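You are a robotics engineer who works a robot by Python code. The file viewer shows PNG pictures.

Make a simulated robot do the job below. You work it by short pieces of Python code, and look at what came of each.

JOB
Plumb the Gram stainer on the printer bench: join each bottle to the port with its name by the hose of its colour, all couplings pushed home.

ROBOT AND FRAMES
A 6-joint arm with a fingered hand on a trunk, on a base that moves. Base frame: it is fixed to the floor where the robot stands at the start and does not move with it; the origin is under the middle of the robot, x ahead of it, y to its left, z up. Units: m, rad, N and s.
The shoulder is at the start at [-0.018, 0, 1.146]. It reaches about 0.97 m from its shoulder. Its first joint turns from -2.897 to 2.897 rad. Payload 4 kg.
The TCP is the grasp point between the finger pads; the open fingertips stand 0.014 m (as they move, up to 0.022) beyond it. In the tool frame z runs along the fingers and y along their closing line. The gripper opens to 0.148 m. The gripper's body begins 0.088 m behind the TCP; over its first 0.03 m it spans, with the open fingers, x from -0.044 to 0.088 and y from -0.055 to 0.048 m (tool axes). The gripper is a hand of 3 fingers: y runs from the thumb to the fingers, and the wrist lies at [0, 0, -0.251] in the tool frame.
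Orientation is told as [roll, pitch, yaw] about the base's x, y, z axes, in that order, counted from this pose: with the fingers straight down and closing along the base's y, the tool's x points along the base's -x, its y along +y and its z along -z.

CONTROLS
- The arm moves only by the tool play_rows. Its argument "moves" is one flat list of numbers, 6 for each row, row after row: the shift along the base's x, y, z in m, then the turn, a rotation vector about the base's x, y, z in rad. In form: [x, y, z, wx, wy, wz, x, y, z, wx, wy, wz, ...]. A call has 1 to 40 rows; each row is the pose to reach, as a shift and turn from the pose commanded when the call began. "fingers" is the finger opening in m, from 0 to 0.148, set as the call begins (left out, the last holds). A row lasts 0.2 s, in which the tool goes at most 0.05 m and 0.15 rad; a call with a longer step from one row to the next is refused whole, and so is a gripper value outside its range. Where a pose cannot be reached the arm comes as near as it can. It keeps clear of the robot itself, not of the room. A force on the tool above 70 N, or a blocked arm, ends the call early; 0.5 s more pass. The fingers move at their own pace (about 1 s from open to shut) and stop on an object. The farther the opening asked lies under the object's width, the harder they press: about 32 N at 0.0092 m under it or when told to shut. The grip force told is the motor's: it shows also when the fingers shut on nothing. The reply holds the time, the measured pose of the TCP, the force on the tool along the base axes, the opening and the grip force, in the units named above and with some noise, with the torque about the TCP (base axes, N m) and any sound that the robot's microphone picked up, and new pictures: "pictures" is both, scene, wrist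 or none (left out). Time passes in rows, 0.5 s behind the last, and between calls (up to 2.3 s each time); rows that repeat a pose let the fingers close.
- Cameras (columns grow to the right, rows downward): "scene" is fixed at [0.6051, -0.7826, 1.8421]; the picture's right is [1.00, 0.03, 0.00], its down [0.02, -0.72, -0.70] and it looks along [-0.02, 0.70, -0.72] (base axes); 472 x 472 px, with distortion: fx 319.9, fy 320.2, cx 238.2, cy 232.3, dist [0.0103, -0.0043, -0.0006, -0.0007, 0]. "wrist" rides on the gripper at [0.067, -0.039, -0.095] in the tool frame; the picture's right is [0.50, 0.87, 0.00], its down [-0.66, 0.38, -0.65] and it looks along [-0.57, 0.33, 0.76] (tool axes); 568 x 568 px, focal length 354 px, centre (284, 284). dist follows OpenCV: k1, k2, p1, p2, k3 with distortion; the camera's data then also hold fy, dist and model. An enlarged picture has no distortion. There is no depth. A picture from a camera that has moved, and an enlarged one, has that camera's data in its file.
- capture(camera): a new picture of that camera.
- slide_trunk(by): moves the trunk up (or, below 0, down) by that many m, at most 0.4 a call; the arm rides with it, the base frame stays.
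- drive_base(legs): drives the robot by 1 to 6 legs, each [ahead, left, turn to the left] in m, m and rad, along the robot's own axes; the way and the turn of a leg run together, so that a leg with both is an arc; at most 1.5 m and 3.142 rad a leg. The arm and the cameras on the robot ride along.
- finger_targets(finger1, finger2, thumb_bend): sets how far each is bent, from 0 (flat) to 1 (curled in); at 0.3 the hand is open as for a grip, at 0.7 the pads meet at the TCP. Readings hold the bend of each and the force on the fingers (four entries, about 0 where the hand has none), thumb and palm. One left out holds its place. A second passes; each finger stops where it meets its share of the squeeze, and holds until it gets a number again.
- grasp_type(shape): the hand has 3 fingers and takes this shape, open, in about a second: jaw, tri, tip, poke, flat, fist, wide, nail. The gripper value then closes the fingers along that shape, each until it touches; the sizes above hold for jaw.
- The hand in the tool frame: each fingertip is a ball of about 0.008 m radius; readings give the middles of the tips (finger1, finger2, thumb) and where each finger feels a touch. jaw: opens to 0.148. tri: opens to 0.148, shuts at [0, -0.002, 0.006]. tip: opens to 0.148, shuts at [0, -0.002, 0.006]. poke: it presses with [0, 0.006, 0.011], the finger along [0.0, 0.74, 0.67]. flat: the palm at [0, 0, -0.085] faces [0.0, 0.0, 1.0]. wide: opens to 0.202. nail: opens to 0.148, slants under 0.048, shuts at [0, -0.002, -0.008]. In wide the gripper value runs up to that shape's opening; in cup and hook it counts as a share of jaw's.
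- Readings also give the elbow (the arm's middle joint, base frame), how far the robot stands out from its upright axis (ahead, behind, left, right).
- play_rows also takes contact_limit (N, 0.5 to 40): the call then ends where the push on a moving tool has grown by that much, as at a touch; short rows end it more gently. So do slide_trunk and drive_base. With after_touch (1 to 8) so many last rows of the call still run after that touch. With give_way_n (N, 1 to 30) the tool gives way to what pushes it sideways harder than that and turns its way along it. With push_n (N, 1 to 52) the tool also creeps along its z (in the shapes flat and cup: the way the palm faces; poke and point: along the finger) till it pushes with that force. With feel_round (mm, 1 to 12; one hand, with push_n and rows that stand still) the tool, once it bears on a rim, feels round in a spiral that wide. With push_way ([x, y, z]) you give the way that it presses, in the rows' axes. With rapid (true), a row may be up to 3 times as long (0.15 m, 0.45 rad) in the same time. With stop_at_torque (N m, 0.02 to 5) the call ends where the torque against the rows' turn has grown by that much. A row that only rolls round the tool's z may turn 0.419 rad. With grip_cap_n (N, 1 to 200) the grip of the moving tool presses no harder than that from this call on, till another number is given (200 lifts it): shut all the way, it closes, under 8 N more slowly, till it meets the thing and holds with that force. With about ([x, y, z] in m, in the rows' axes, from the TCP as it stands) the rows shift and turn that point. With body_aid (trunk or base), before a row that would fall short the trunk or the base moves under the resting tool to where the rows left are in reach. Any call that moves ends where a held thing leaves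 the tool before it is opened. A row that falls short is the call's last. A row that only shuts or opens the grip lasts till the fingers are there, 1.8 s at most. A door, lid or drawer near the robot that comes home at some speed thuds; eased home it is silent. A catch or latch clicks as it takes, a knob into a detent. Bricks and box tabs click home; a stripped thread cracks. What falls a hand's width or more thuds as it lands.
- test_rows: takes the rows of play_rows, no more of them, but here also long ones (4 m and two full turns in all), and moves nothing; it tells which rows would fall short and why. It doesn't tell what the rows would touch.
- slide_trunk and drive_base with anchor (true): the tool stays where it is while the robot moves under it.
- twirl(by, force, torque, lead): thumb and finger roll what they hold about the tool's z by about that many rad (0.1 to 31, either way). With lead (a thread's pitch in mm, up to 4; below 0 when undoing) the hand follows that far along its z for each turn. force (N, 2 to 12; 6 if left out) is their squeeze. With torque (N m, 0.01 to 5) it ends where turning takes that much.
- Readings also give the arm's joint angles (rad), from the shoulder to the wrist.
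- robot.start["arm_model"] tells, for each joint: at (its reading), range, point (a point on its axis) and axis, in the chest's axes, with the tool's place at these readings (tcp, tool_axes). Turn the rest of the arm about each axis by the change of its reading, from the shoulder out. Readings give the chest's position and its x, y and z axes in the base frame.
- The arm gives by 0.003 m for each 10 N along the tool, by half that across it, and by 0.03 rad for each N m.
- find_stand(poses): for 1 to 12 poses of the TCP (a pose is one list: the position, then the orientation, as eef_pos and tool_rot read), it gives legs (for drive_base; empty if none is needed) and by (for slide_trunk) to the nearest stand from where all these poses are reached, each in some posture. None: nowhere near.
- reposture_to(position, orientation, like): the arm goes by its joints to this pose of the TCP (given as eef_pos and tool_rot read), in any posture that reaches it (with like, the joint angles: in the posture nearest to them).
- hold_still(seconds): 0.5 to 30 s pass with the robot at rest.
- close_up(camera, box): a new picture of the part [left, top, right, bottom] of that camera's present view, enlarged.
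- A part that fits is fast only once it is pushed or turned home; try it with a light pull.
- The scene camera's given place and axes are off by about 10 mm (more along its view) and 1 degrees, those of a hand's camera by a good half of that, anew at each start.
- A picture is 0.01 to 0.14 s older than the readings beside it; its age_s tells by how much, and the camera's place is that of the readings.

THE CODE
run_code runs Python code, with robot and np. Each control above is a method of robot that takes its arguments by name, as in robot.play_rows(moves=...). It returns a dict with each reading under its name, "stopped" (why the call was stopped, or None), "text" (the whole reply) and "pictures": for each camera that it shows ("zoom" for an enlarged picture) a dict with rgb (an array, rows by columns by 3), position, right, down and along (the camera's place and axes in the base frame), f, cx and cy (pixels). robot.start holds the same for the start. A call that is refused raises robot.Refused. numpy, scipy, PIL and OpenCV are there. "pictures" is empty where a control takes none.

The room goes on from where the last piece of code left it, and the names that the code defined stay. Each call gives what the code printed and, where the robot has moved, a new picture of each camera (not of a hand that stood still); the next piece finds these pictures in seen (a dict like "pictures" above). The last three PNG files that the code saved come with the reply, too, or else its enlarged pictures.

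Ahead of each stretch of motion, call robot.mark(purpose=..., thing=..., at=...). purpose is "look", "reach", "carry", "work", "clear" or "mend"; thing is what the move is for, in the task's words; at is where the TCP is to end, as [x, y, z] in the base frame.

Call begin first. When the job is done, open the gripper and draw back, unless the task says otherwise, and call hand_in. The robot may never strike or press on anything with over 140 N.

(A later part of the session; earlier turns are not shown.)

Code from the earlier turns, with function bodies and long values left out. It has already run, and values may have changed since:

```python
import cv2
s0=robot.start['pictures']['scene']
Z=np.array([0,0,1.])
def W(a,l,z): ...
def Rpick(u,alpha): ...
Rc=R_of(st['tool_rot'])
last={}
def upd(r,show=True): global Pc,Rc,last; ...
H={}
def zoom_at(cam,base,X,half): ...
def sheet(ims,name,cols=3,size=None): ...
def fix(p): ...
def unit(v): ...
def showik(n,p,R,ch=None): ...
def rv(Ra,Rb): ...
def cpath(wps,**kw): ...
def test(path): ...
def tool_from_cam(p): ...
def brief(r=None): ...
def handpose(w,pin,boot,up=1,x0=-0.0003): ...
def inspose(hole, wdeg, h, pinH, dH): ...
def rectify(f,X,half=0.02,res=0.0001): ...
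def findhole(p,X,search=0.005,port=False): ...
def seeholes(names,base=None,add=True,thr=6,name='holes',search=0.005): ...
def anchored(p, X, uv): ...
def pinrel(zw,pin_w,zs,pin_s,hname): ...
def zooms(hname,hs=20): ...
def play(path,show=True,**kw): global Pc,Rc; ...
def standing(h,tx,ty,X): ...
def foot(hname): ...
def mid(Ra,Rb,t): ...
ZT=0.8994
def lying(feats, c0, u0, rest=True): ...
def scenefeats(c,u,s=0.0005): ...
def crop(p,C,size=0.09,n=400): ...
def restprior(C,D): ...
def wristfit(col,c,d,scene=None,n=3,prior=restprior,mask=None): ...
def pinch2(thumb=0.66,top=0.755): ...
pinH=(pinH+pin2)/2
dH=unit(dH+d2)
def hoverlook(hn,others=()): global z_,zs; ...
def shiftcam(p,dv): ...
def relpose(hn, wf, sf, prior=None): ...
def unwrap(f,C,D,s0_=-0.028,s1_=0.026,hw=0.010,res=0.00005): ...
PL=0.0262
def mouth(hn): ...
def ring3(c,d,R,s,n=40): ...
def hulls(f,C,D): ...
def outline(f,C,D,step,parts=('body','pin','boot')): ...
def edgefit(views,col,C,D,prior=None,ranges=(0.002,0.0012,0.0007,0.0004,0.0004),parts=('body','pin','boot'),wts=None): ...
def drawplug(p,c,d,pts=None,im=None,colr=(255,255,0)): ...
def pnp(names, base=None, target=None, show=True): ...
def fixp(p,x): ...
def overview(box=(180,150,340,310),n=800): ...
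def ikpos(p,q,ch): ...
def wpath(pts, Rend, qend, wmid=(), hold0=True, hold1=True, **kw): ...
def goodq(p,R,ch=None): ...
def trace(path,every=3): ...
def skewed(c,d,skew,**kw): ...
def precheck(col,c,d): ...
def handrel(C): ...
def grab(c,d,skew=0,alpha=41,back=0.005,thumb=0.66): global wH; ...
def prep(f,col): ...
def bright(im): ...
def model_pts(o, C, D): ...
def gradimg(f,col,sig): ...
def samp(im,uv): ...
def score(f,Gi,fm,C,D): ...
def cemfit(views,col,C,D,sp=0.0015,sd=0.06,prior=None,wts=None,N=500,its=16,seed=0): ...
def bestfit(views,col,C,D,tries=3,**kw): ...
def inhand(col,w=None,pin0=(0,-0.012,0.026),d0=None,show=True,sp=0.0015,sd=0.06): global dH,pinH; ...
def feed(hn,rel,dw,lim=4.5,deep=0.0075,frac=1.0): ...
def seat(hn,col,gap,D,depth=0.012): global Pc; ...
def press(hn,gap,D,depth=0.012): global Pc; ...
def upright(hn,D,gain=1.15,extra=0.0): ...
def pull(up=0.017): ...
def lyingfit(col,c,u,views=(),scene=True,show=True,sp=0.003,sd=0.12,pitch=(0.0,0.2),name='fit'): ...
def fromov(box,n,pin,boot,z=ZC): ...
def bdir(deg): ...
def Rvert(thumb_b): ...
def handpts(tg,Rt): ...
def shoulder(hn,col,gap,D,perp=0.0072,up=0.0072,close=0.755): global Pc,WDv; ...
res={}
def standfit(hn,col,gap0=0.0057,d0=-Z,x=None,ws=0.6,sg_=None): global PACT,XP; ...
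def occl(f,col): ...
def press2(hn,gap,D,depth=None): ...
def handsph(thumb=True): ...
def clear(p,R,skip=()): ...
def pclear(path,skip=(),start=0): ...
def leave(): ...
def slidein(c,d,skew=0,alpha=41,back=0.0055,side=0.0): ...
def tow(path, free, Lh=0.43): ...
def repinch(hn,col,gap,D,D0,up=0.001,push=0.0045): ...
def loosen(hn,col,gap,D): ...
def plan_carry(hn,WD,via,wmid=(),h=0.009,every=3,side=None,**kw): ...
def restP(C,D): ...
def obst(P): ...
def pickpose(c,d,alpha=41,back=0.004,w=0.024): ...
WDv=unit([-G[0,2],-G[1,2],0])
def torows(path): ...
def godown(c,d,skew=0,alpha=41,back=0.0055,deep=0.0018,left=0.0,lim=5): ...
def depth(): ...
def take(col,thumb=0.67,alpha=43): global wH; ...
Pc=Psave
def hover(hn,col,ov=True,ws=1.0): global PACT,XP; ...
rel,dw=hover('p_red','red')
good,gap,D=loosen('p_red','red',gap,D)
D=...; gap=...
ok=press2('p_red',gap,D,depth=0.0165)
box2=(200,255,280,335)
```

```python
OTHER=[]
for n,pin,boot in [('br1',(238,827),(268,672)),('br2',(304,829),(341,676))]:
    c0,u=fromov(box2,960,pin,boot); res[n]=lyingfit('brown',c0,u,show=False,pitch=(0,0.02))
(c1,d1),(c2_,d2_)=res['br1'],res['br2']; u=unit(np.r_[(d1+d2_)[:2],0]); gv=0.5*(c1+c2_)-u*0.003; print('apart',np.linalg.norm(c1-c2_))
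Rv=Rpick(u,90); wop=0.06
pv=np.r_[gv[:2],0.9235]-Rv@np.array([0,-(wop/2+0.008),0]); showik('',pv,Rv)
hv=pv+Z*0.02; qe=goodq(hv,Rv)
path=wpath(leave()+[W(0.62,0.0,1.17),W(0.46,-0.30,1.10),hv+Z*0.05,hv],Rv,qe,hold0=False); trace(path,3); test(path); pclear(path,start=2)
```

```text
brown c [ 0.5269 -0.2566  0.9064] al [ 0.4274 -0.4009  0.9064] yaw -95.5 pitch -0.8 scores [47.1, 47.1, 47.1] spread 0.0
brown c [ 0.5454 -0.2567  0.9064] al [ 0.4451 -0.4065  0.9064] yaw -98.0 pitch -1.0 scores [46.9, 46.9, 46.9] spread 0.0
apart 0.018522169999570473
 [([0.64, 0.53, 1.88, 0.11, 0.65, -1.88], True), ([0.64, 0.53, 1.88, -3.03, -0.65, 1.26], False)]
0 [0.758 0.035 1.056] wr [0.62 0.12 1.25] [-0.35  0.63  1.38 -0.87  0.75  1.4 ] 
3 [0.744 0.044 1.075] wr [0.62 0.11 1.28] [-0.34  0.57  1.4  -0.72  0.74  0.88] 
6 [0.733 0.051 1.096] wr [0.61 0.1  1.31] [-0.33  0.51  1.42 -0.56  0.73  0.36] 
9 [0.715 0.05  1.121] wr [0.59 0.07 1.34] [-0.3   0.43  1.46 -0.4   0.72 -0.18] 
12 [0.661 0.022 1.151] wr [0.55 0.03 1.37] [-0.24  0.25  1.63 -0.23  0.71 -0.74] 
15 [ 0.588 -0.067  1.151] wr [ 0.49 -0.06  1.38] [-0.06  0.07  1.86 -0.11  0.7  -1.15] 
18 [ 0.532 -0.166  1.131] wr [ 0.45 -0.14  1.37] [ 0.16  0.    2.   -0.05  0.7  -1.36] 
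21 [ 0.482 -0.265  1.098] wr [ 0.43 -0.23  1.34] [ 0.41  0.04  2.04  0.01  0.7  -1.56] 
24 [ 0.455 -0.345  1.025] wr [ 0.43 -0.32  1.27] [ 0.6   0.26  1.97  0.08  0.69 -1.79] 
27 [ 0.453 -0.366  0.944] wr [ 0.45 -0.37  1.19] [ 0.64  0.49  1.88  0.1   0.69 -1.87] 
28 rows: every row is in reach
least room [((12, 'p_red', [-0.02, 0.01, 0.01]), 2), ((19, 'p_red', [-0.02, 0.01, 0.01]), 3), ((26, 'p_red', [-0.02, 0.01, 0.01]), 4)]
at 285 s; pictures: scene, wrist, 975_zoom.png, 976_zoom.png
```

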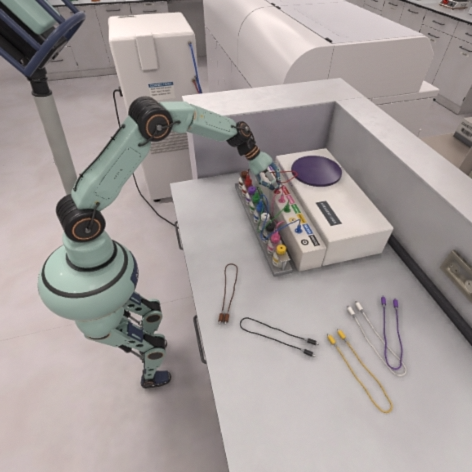

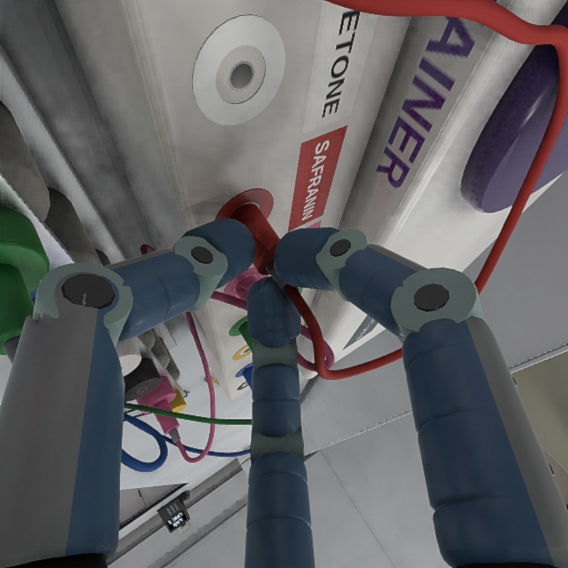

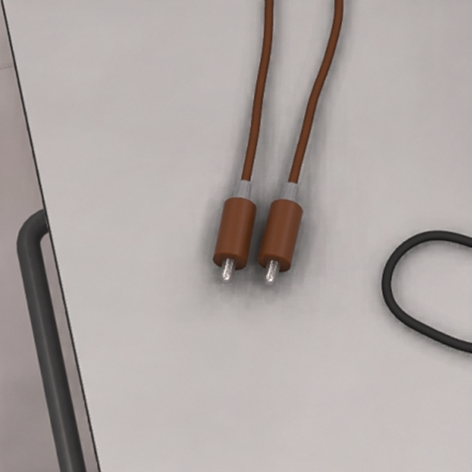

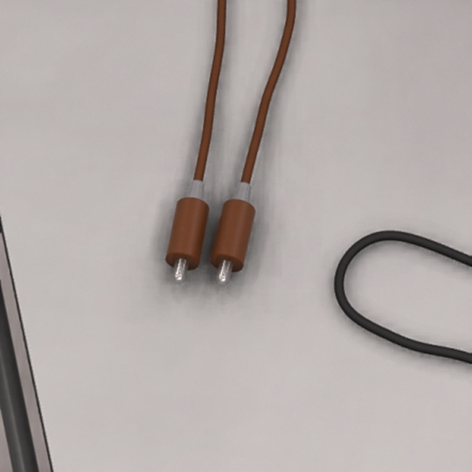

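```python
def depart(pts,Rend,wmid=(),up=0.07,out=0.045,**kw):
    # straight back along the fingers first, then on along a rounded path
    global Pc
    P0=Pc.copy(); head=[(P0+Z*up*a+WDv*out*b,Rc) for a,b in ((0.14,0.22),(0.5,0.6),(1,1))]
    qe=goodq(pts[-1],Rend); Pc=head[-1][0]
    try: tail=wpath([Pc+Z*0.03+WDv*0.015]+list(pts),Rend,qe,wmid=wmid,hold0=False,**kw)
    finally: Pc=P0
    return head+tail
gv=0.5*(c1+c2_)-u*0.0045; wop=0.024
pv=np.r_[gv[:2],0.9235]-Rv@np.array([0,-0.020,0]); hv=pv+Z*0.018
path=depart([W(0.60,-0.02,1.17),W(0.46,-0.30,1.10),hv+Z*0.05,hv],Rv); trace(path,4); t=test(path); pclear(path,start=2)
if 'every row' in t:
    robot.mark(purpose='reach',thing='brown hose plugs (to part them)',at=[float(x) for x in pv])
    r=play(path,fingers=0.024)
    w=robot.capture(camera='wrist')['pictures']['wrist']; ims=[]
    for n in ('br1','br2'):
        z_=zoom_at('wrist',fix(w),res[n][0],90); res[n]=lyingfit('brown',*res[n],[z_],show=False,pitch=(0,0.03),sp=0.0015); ims.append(drawplug(crop(fix(z_),res[n][0],0.08,400),*res[n]))
    sheet(ims,'fit',2)
```

```text
0 [0.752 0.039 1.063] wr [0.62 0.12 1.26] [-0.37  0.61  1.4  -0.89  0.77  1.5 ] 
4 [0.717 0.058 1.133] wr [0.58 0.13 1.33] [-0.41  0.46  1.44 -0.76  0.85  1.18] 
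8 [0.689 0.047 1.153] wr [0.57 0.1  1.37] [-0.36  0.35  1.51 -0.56  0.81  0.47] 
12 [ 0.629 -0.002  1.163] wr [0.52 0.03 1.39] [-0.25  0.18  1.71 -0.35  0.77 -0.3 ] 
16 [ 0.545 -0.132  1.142] wr [ 0.47 -0.1   1.38] [ 0.05  0.01  1.96 -0.15  0.74 -0.98] 
20 [ 0.478 -0.269  1.098] wr [ 0.43 -0.23  1.34] [ 0.41  0.05  2.03 -0.03  0.72 -1.42] 
24 [ 0.448 -0.373  0.988] wr [ 0.44 -0.36  1.24] [ 0.66  0.38  1.92  0.09  0.69 -1.86] 
26 [ 0.446 -0.381  0.942] wr [ 0.45 -0.38  1.19] [ 0.67  0.5   1.86  0.11  0.69 -1.91] 
27 rows: every row is in reach
least room [((65, 'b_green', [0.0, -0.03, -0.0]), 2), ((68, 'b_green', [0.0, -0.03, -0.0]), 3), ((72, 'b_green', [0.0, -0.03, 0.0]), 4)]
t 290.6 stop None pos [ 0.538  -0.2303  0.9382] al [ 0.4458 -0.3791  0.9382] rpy [-0.004, 0.0, -0.114] F [-1.1, 0.2, -0.1] w 0.0238 gf 0.1
brown c [ 0.5262 -0.2566  0.9057] al [ 0.4268 -0.4007  0.9057] yaw -96.8 pitch -1.0 scores [66.6, 66.6, 66.4] spread 0.1
brown c [ 0.545  -0.2567  0.9057] al [ 0.4447 -0.4064  0.9057] yaw -98.7 pitch 0.4 scores [69.4, 69.4, 69.4] spread 0.0
at 291 s; pictures: scene, wrist, fit.png
```

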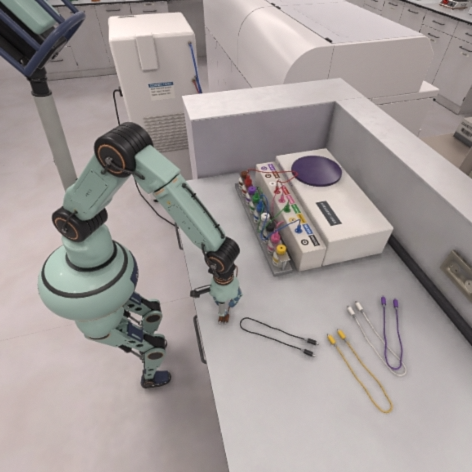

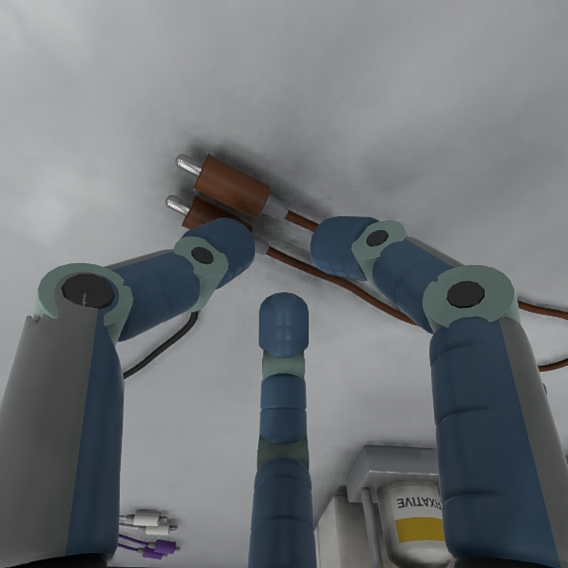

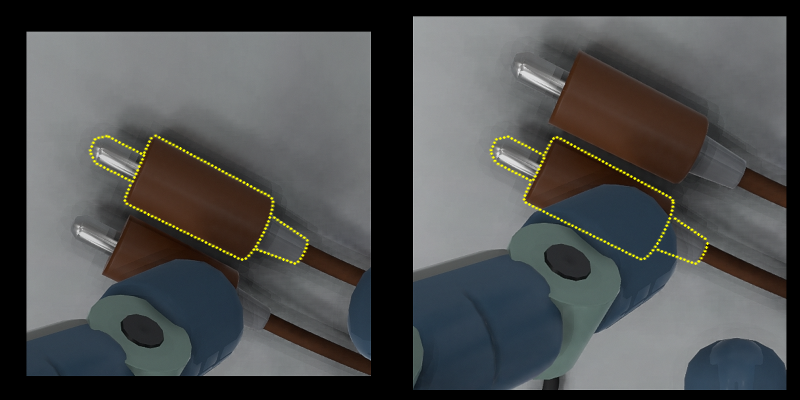

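```python
lf=np.cross(Z,u); dz=last['eef_pos'][2]-0.9228
robot.mark(purpose='work',thing='brown hose plugs: part them',at=[float(x) for x in Pc-Z*dz+lf*0.025])
r=play(cpath([(Pc-Z*dz+lf*0.0007,Rc)],vmax=0.005),contact_limit=1.8); print(r['finger forces'])
r=play(cpath([(Pc+lf*0.025-Z*0.0005,Rc)],vmax=0.008)); print(r['finger forces'])
w=robot.capture(camera='wrist')['pictures']['wrist']; ims=[]
res['br2']=(res['br2'][0]+lf*0.023,res['br2'][1])
for n in ('br1','br2'):
    z_=zoom_at('wrist',fix(w),res[n][0],100); res[n]=lyingfit('brown',*res[n],[z_] if z_ else [],show=False,pitch=(0,0.03),sp=0.002)
    ims.append(drawplug(crop(fix(zoom_at('scene',fix(s0),res[n][0],30)),res[n][0],0.1,400),*res[n]))
sheet(ims,'fit',2)
```

```text
t 292.1 stop stopped in row 5: the force on the tool changed by as much as was asked; the commanded pose now lies on the row's line, as far along as the tool got pos [ 0.5392 -0.2319  0.9274] al [ 0.4465 -0.381   0.9274] rpy [-0.006, -0.002, -0.114] F [-0.3, -0.2, 0.4] w 0.0238 gf 0.0
[0.0, 0.0, 0.1, 0.0, 0.9, 0.1]
t 293.4 stop None pos [ 0.5638 -0.2336  0.9285] al [ 0.4695 -0.3899  0.9285] rpy [-0.006, 0.001, -0.114] F [0.1, -1.7, 3.6] w 0.0229 gf 0.1
[0.0, 0.0, 0.0, 0.0, 3.9, 0.1]
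brown c [ 0.5255 -0.2524  0.9066] al [ 0.4274 -0.3966  0.9066] yaw -99.2 pitch -0.3 scores [24.1, 23.9, 23.8] spread 2.5
brown c [ 0.5583 -0.2579  0.9068] al [ 0.4571 -0.4114  0.9068] yaw -98.8 pitch -0.9 scores [65.2, 65.1, 65.1] spread 0.0
at 294 s; pictures: scene, wrist, fit.png
```

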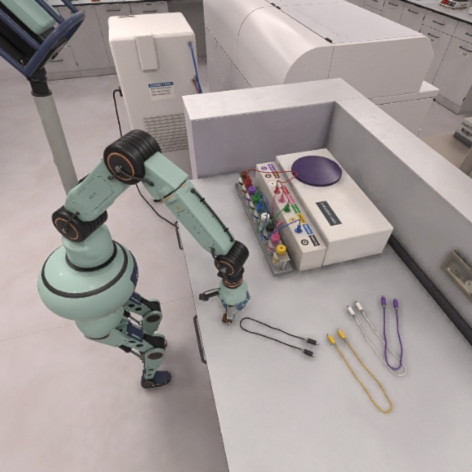

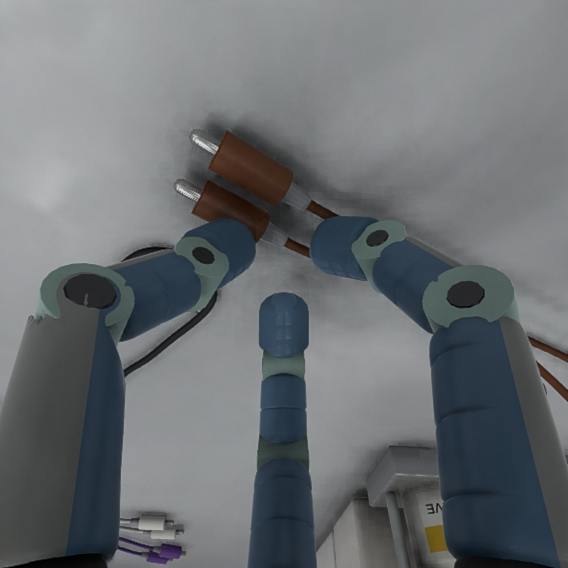

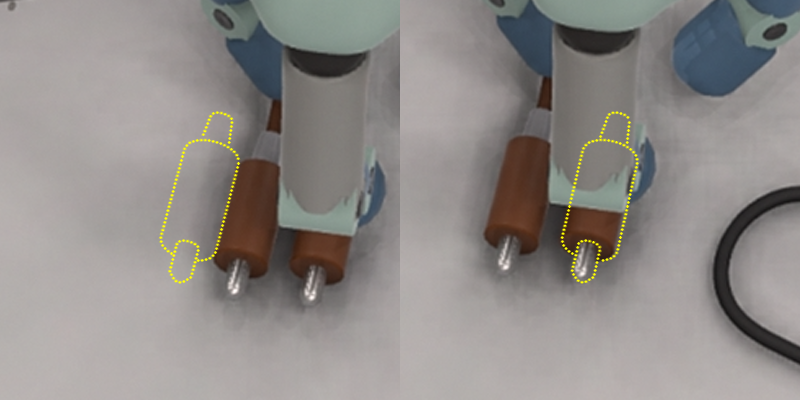

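```python
res['br1']=lyingfit('brown',res['br2'][0]-lf*0.019,res['br2'][1],[zoom_at('wrist',fix(w),res['br2'][0]-lf*0.019,100)],show=False,pitch=(0,0.03),sp=0.0015)
brief()
z=robot.close_up(camera='wrist',box=[150,100,390,340])['pictures']['zoom']
sheet([overview(box2,800),cv2.resize(bright(z['rgb']),(800,800))],'b',2)
```

```text
brown c [ 0.5395 -0.2568  0.9069] al [ 0.4394 -0.4049  0.9069] yaw -99.2 pitch 0.8 scores [76.5, 76.5, 76.5] spread 0.0
 bend [0.63, 0.63, 0.64] ff [0.0, 0.0, 0.0, 0.0, 3.9, 0.1] tq [-0.1, 0.04, 0.0] 
 tips(grip) [[0.0185, 0.0102, 0.0056], [-0.0169, 0.0109, 0.0058], [0.0013, -0.0196, 0.006]]
 touch(grip) [None, None, [0.0036, -0.0217, 0.0153]]
at 294 s; pictures: b.png
```

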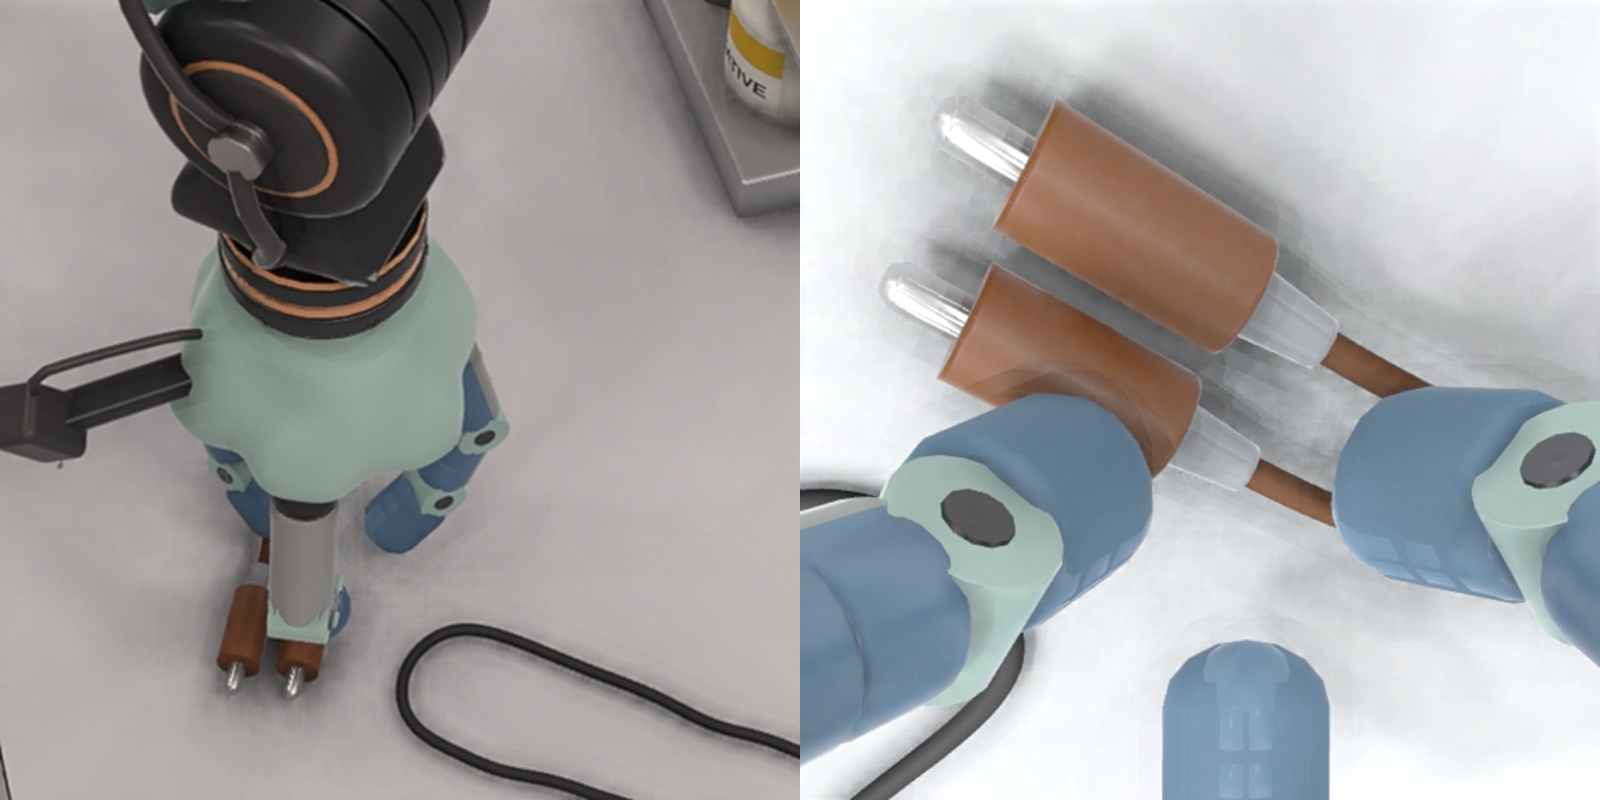

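```python
(c1,d1),(c2_,d2_)=res['br1'],res['br2']; u=unit(np.r_[(d1+d2_)[:2],0]); lf=np.cross(Z,u)
wop=0.135; sp=0.5*(c1+c2_)-u*(PL/2+0.010+0.011)
Rv=Rpick(u,90); cam=tool_from_cam(robot.capture(camera='wrist')['pictures']['wrist'])[0]; dv=Pc-0.5*(cam+np.array(last['eef_pos'])); print(np.round(dv*1000,1))
pv=np.r_[sp[:2],0.9165]-Rv@np.array([0,-(wop/2+0.008)-0.002,0])+np.r_[dv[:2],0]
robot.mark(purpose='mend',thing='brown hose plugs: part them by a hose',at=[float(x) for x in pv+lf*0.04])
r=play([(Pc+Z*0.008,Rc)],show=False)
r=play(cpath([(0.5*(Pc+pv)+Z*0.022,Rv),(pv+Z*0.03,Rv),(pv+Z*0.014,Rv)],vmax=0.02),fingers=wop); brief()
z=robot.close_up(camera='wrist',box=[0,60,240,300])['pictures']['zoom']
Pt,Rt_=tool_from_cam(z); tip=Pt+Rt_@np.array(last['fingertips'][2]); print('thumb - aim (along, left, height)',np.round(np.array([(tip-sp)@u,(tip-sp)@lf,tip[2]-ZT])*1000,1))
sheet([overview(box2,800),cv2.resize(bright(z['rgb']),(800,800))],'b',2)
```

```text
[-0.5 -1.2 -1.7]
t 296.6 stop None pos [ 0.5655 -0.1493  0.9316] al [ 0.4961 -0.3098  0.9316] rpy [0.001, -0.002, -0.158] F [0.3, 0.6, 0.4] w 0.1347 gf 0.1
 bend [0.33, 0.34, 0.34] ff [0.0, 0.1, 0.0, 0.0, 0.0, 0.1] tq [-0.02, 0.02, 0.03] 
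 tips(grip) [[0.0661, 0.0382, 0.0059], [-0.0646, 0.0372, 0.0061], [0.0, -0.0758, 0.0056]]
thumb - aim (along, left, height) [ 1.2 -1.  26.5]
at 297 s; pictures: scene, wrist, b.png
```

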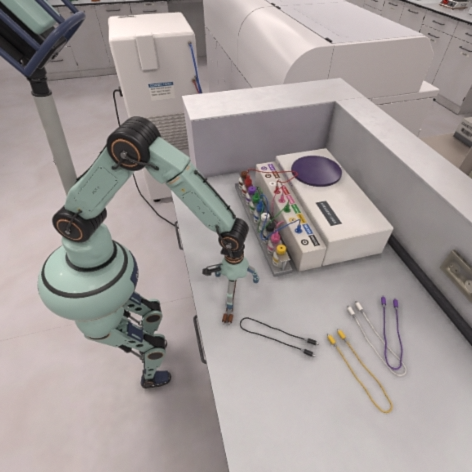

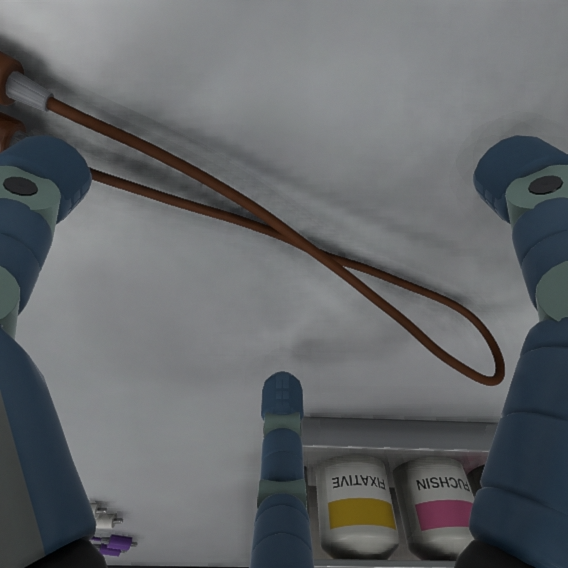

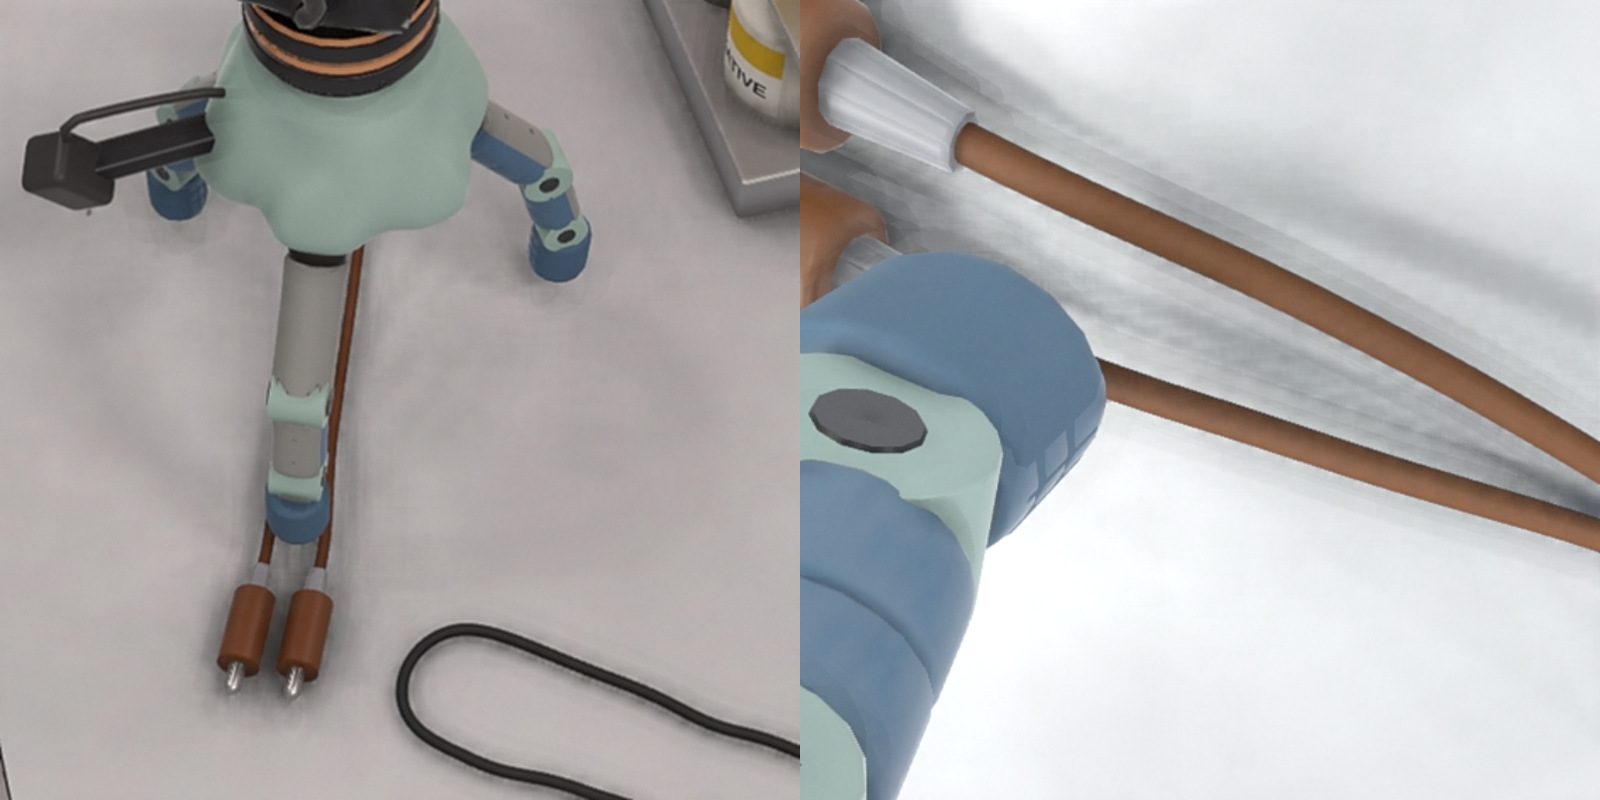

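```python
dz=0.5*(last['eef_pos'][2]+Pt[2])-0.9165
r=play(cpath([(Pc-Z*dz+lf*0.0015,Rc)],vmax=0.005),contact_limit=2.5); print(r['finger forces'])
if last['eef_pos'][2]<0.9195:
    up=Z*0.0008 if r['stopped'] else Z*0
    r=play(cpath([(Pc+lf*0.014+u*0.006+up,Rc),(Pc+lf*0.038+u*0.012+up,Rc)],vmax=0.009)); print(r['finger forces'])
sheet([overview(box2,800)],'b',1)
```

```text
t 297.9 stop None pos [ 0.5671 -0.1484  0.9156] al [ 0.4979 -0.3095  0.9156] rpy [0.0, 0.0, -0.16] F [0.2, 0.0, 0.3] w 0.1348 gf 0.1
[0.1, 0.0, 0.0, 0.1, 0.0, 0.0]
t 299.5 stop None pos [ 0.6036 -0.1671  0.9169] al [ 0.5272 -0.3381  0.9169] rpy [0.0, 0.0, -0.16] F [0.0, 0.8, -0.4] w 0.1347 gf 0.0
[0.0, 0.1, 0.1, 0.0, 0.0, 0.0]
at 300 s; pictures: scene, wrist, b.png
```

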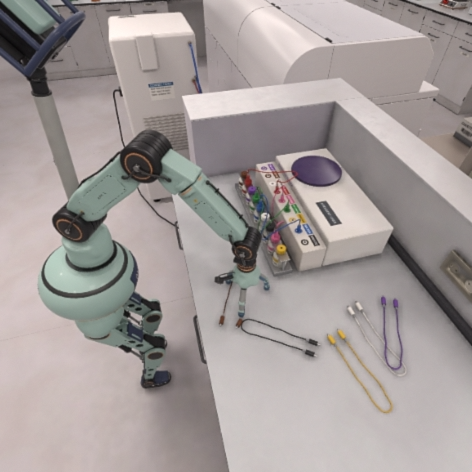

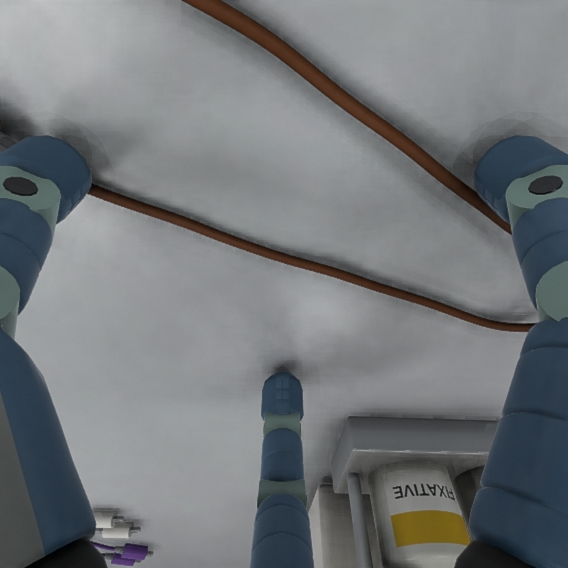

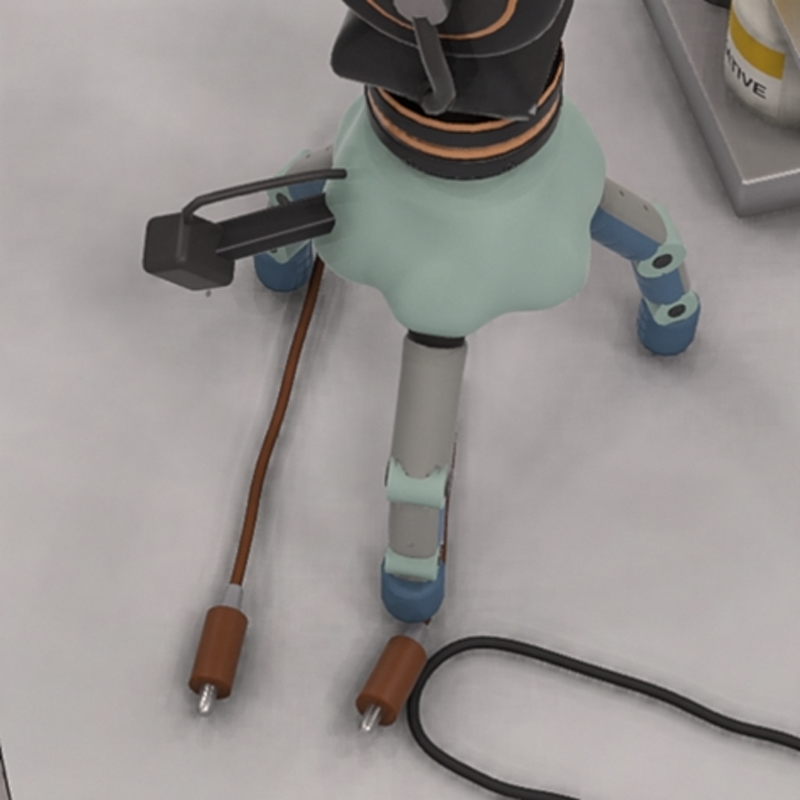

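```python
c0,u=fromov(box2,800,(203,713),(237,585)); c,d=lyingfit('brown',c0,u,show=False,pitch=(0,0.02))
tg,Rt=skewed(c,d,0,alpha=42,back=0.0055); hv=tg+Z*0.018
robot.mark(purpose='reach',thing='brown hose plug',at=[float(x) for x in tg])
r=play([(Pc+Z*0.008-lf*0.001,Rc),(Pc+Z*0.025-lf*0.003,Rc)],show=False)
path=wpath([Pc+Z*0.035,hv+Z*0.05-u*0.01,hv],Rt,goodq(hv,Rt),hold0=False); trace(path,3); t=test(path); pclear(path)
if 'every row' in t:
    r=play(path,fingers=0.024); c2,d2=precheck('brown',c,d)
```

```text
brown c [ 0.5306 -0.2652  0.9064] al [ 0.4285 -0.4103  0.9064] yaw -97.7 pitch -0.1 scores [47.9, 47.9, 47.9] spread 0.0
0 [ 0.524 -0.336  0.946] wr [ 0.53 -0.32  1.2 ] [ 0.48  0.57  1.7  -0.01  0.78 -1.6 ] 
3 [ 0.508 -0.347  0.972] wr [ 0.55 -0.25  1.2 ] [ 0.35  0.53  1.75 -0.52  0.86 -1.13] 
6 [ 0.446 -0.391  0.975] wr [ 0.51 -0.23  1.15] [ 0.32  0.54  1.93 -1.01  0.94 -0.67] 
8 [ 0.431 -0.405  0.938] wr [ 0.51 -0.24  1.11] [ 0.34  0.65  1.92 -1.08  0.95 -0.6 ] 
9 rows: every row is in reach
least room [((70, 'plate', [-0.06, 0.03, -0.04]), 1), ((71, 'plate', [-0.06, 0.03, -0.04]), 0), ((74, 'plate', [-0.06, 0.03, -0.04]), 2)]
t 302.8 stop None pos [ 0.5314 -0.2594  0.9406] al [ 0.4309 -0.4049  0.9406] rpy [-0.835, 0.0, -0.136] F [-0.1, 0.3, -1.0] w 0.0261 gf 1.3
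brown c [ 0.5277 -0.2653  0.906 ] al [ 0.4256 -0.4095  0.906 ] yaw -99.3 pitch -0.6 scores [56.3, 55.5, 55.5] spread 1.2
at 303 s; pictures: scene, wrist, fit.png
```

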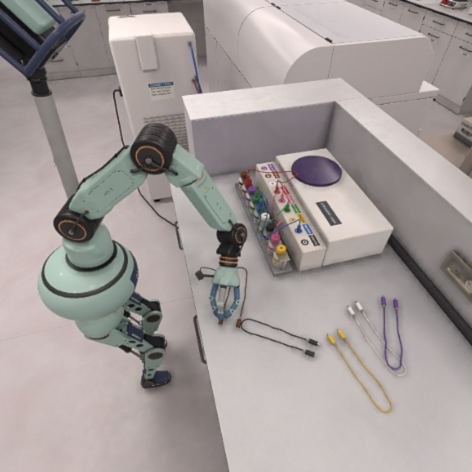

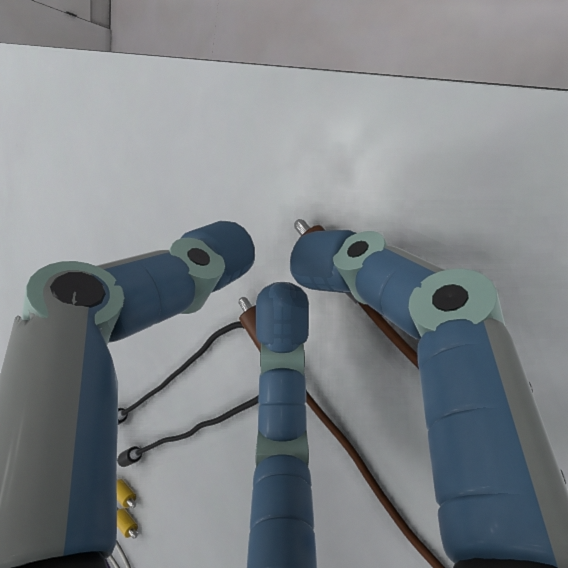

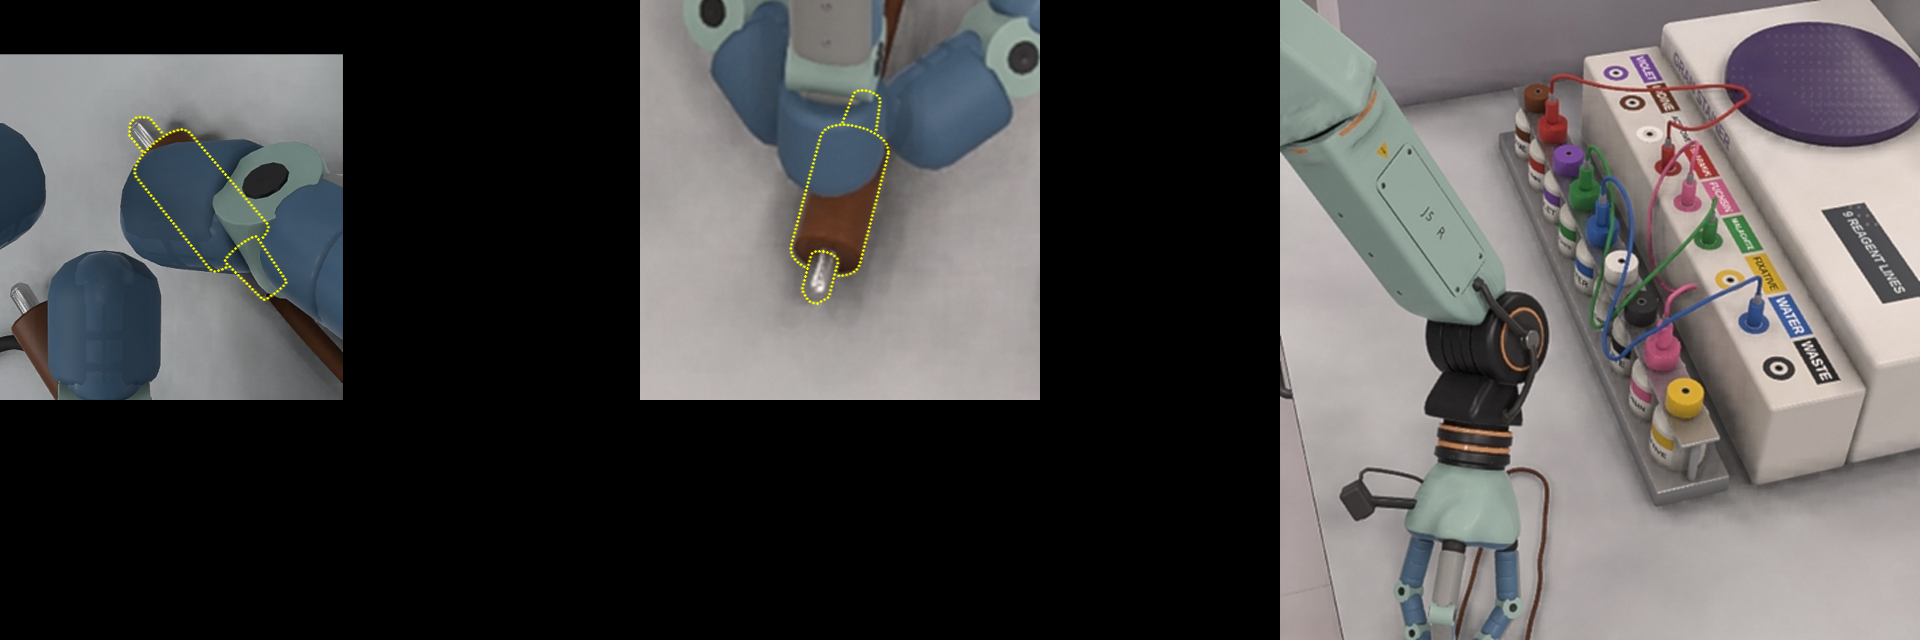

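```python
c2,d2=precheck('brown',c2,d2)
r=robot.capture(camera='wrist'); print({k:r[k] for k in r if k in('width','fingertips','clock','eef_pos')})
```

```text
brown c [ 0.5276 -0.2651  0.9061] al [ 0.4256 -0.4093  0.9061] yaw -99.5 pitch -1.0 scores [57.7, 57.6, 57.6] spread 0.0
{}
at 303 s; pictures: fit.png
```

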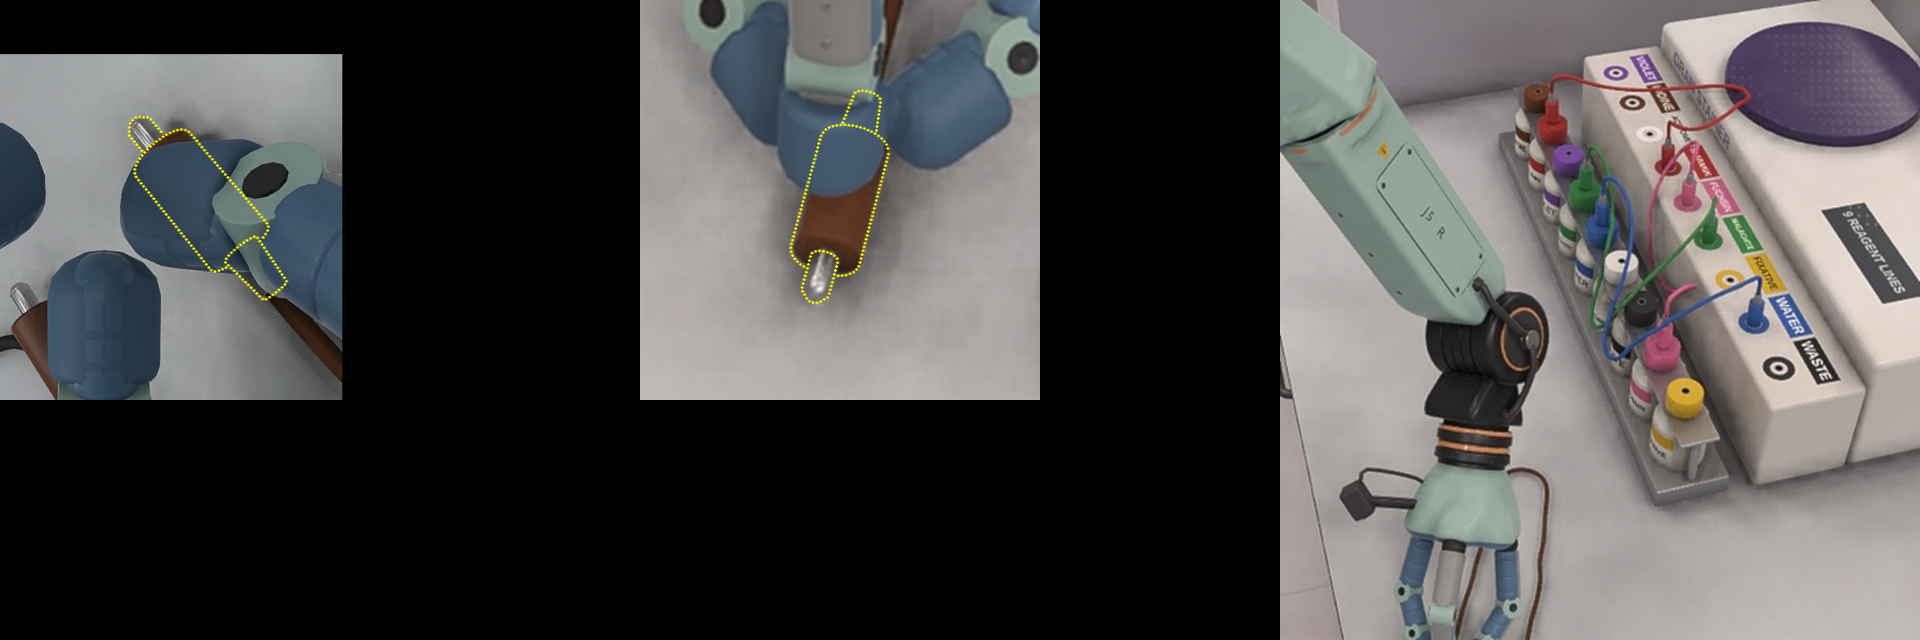

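```python
brief(); print(last['text'][:900]); sheet([seen['wrist']['rgb']],'a',1)
```

```text
bend [0.69, 0.69, 0.62] ff [0.0, 0.1, 0.0, 0.1, 0.1, 0.1] tq [0.0, 0.0, 0.01] 
 tips(grip) [[0.0106, 0.0058, 0.0027], [-0.011, 0.0059, 0.003], [-0.0001, -0.0201, 0.005]]
clock: 302.8
eef_pos: [0.5314, -0.2594, 0.9406]
tool_rot: [-0.835, 0.0, -0.136]
force: [-0.1, 0.3, -1.0]
torque: [0.0, 0.0, 0.01]
width: 0.0261
gripper_force: 1.3
shape: jaw
bend: [0.69, 0.69, 0.62]
finger forces: [0.0, 0.1, 0.0, 0.1, 0.1, 0.1]
fingertips: [[0.0106, 0.0058, 0.0027], [-0.011, 0.0059, 0.003], [-0.0001, -0.0201, 0.005]]
joint angles: [0.333, 0.637, 0.0, 1.92, -1.073, 0.946, -0.609]
elbow: [0.3616, -0.0581, 1.3972]
joints allow a turn about the tool's z of: [3.491, -2.269]
trunk travel left (down, up): [-0.293, 0.024]
robot x, y, heading: [0.0956, -0.0537, 0.298]
stands out: [0.494, 0.262, 0.351, 0.352]
chest position: [0.053, -0.064, 1.1502]
chest axes: [[0.9511, 0.2891, -0.1091], [-0.2909, 0.9568, 0.0001], [0.1044, 0.0317, 0.994]]
at 303 s; pictures: a.png
```

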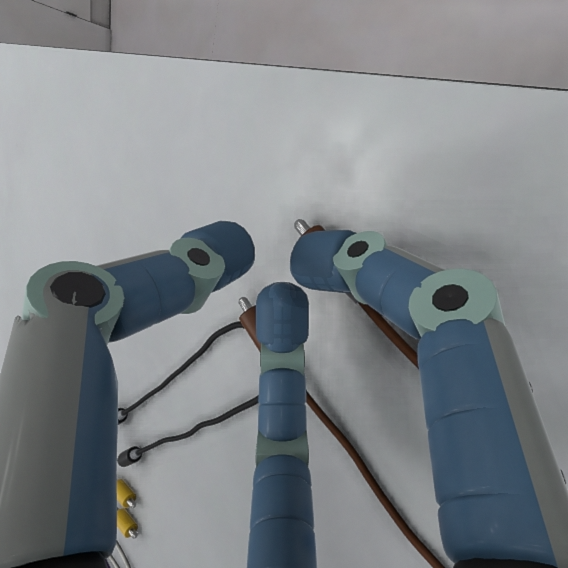

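```python
r=upd(robot.finger_targets(finger1=0.638,finger2=0.638,thumb_bend=0.63),False); brief()
c,d=precheck('brown',c2,d2)
if abs(r['fingertips'][0][0]-r['fingertips'][1][0]-0.035)<0.003:
    ok=godown(c,d,0,42,back=0.0055,deep=0.0025)
    if ok and min(last['finger forces'][:2])<0.9: r=play([(Pc-Z*0.0013,Rc)],show=False); print(r['finger forces'])
    if ok: ok=take('brown',0.67,42); print(ok)
```

```text
bend [0.63, 0.64, 0.63] ff [0.0, 0.0, 0.0, 0.1, 0.1, 0.0] tq [0.01, -0.02, -0.02] 
 tips(grip) [[0.0181, 0.0102, 0.0057], [-0.0164, 0.0102, 0.0056], [0.0002, -0.021, 0.0065]]
  ['mean force: [-0.08, 0.06, 0.13]']
brown c [ 0.5276 -0.2652  0.9061] al [ 0.4256 -0.4093  0.9061] yaw -99.5 pitch -0.6 scores [79.6, 79.6, 79.6] spread 0.0
cmd-cam [ 0.3  0.1 -0.2] cmd-eef [-0.1 -0.7 -2.5]
down by [ -2.5   0.2 -22.9]
t 305.7 stop stopped in row 6: the force on the tool changed by as much as was asked; the commanded pose now lies on the row's line, as far along as the tool got pos [ 0.5286 -0.2604  0.9207] al [ 0.428  -0.4051  0.9207] rpy [-0.846, -0.002, -0.174] F [-1.5, -1.6, 9.3] w 0.021 gf 4.3
 ff [4.8, 3.9, 0.0, 0.0, 0.1, 0.1] left [ 0.2  0.7 -5.5]
at 306 s; pictures: scene, wrist, fit.png
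```

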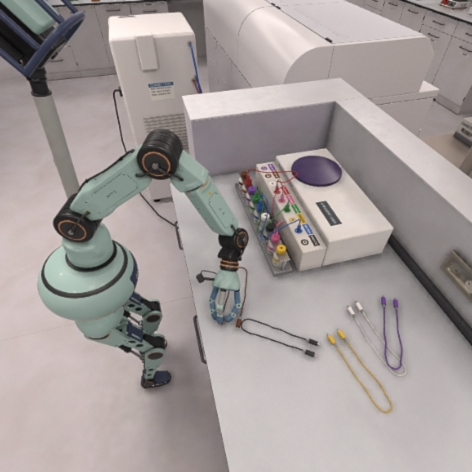

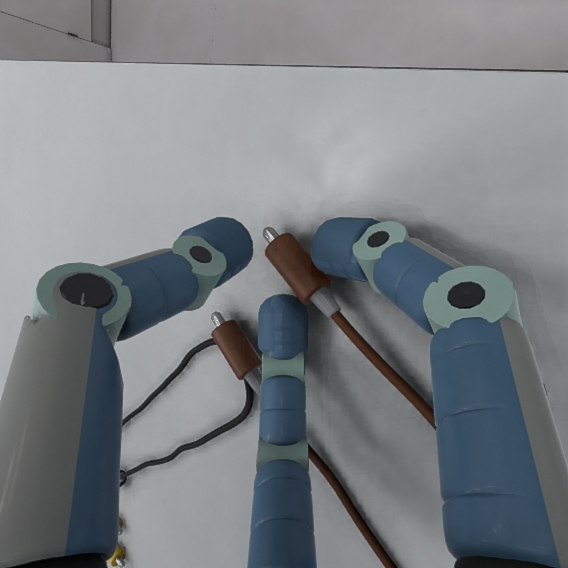

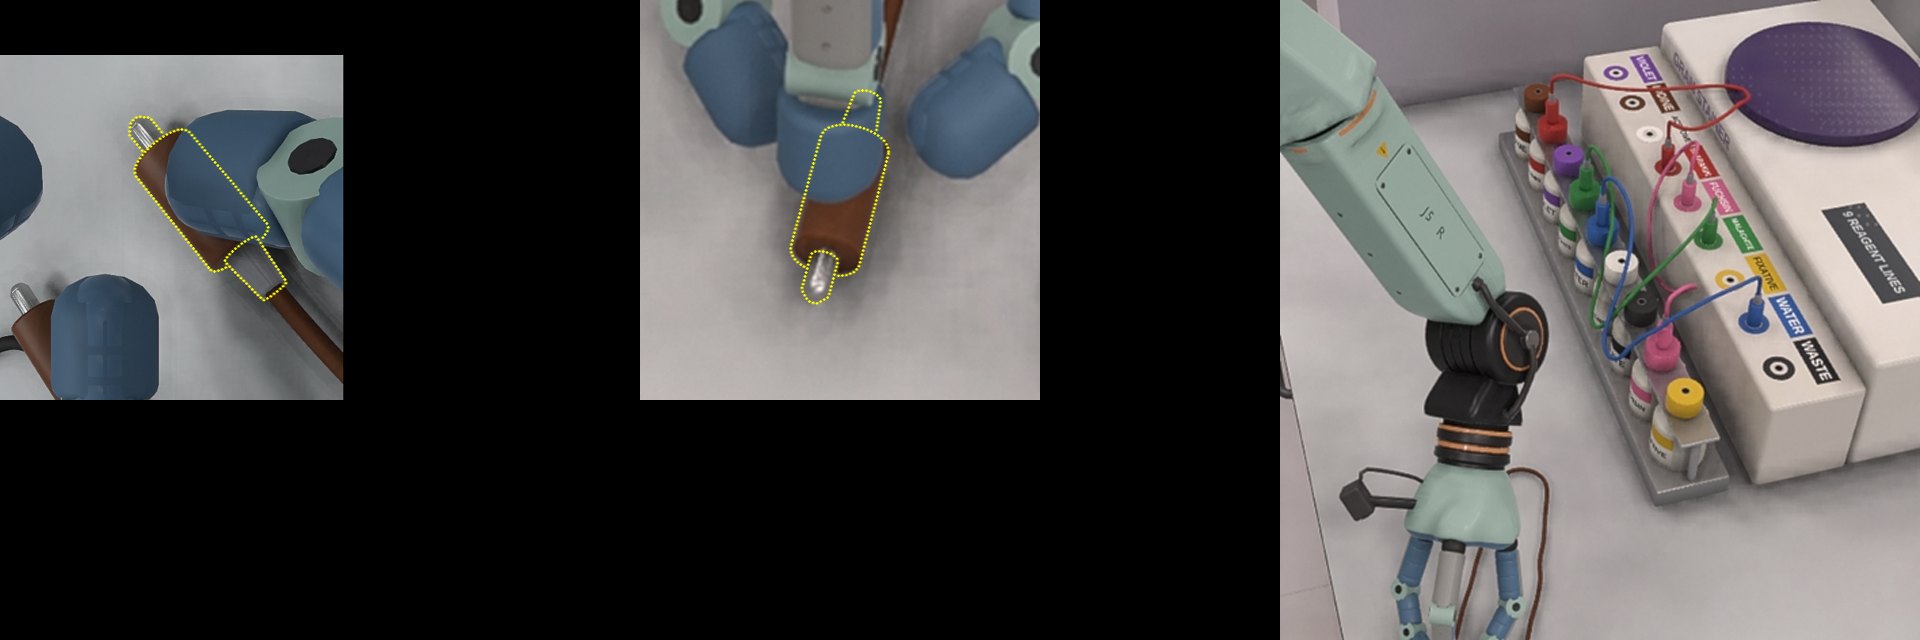

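```python
r=play([(Pc+Z*0.002,Rc)],show=False); print(r['force'],r['finger forces'])
ok=take('brown',0.67,42); print(ok)
if ok:
    for WD in (-15,-22,-28):
        tg,Rt=inspose(H['b_brown'],WD,0.008,pinH,dH); print(WD,clear(tg,Rt,skip=('b_brown_cap',)),np.round(goodq(tg,Rt),2))
        tg,Rt=inspose(H['p_brown'],WD,0.008,pinH,dH); print('  port',clear(tg,Rt,skip=('machine',)),np.round(goodq(tg,Rt),2))
```

```text
[-0.7, -1.8, 6.3] [3.7, 3.1, 0.0, 0.0, 0.1, 0.0]
step 1 [0.7, 0.8] [0.0137, -0.0144]
NO PINCH
 bend [0.65, 0.66, 0.63] ff [0.7, 0.8, 0.0, 0.1, 0.0, 0.0] tq [-0.01, -0.03, 0.04] 
 tips(grip) [[0.0137, 0.0061, 0.0079], [-0.0144, 0.0045, 0.008], [0.0002, -0.021, 0.0065]]
 touch(grip) [[0.0065, 0.0065, 0.0092], [-0.007, 0.0056, 0.0093], None]
  ['mean force: [-0.31, -0.27, 1.45]']
False
at 307 s; pictures: scene, wrist, fit.png
```

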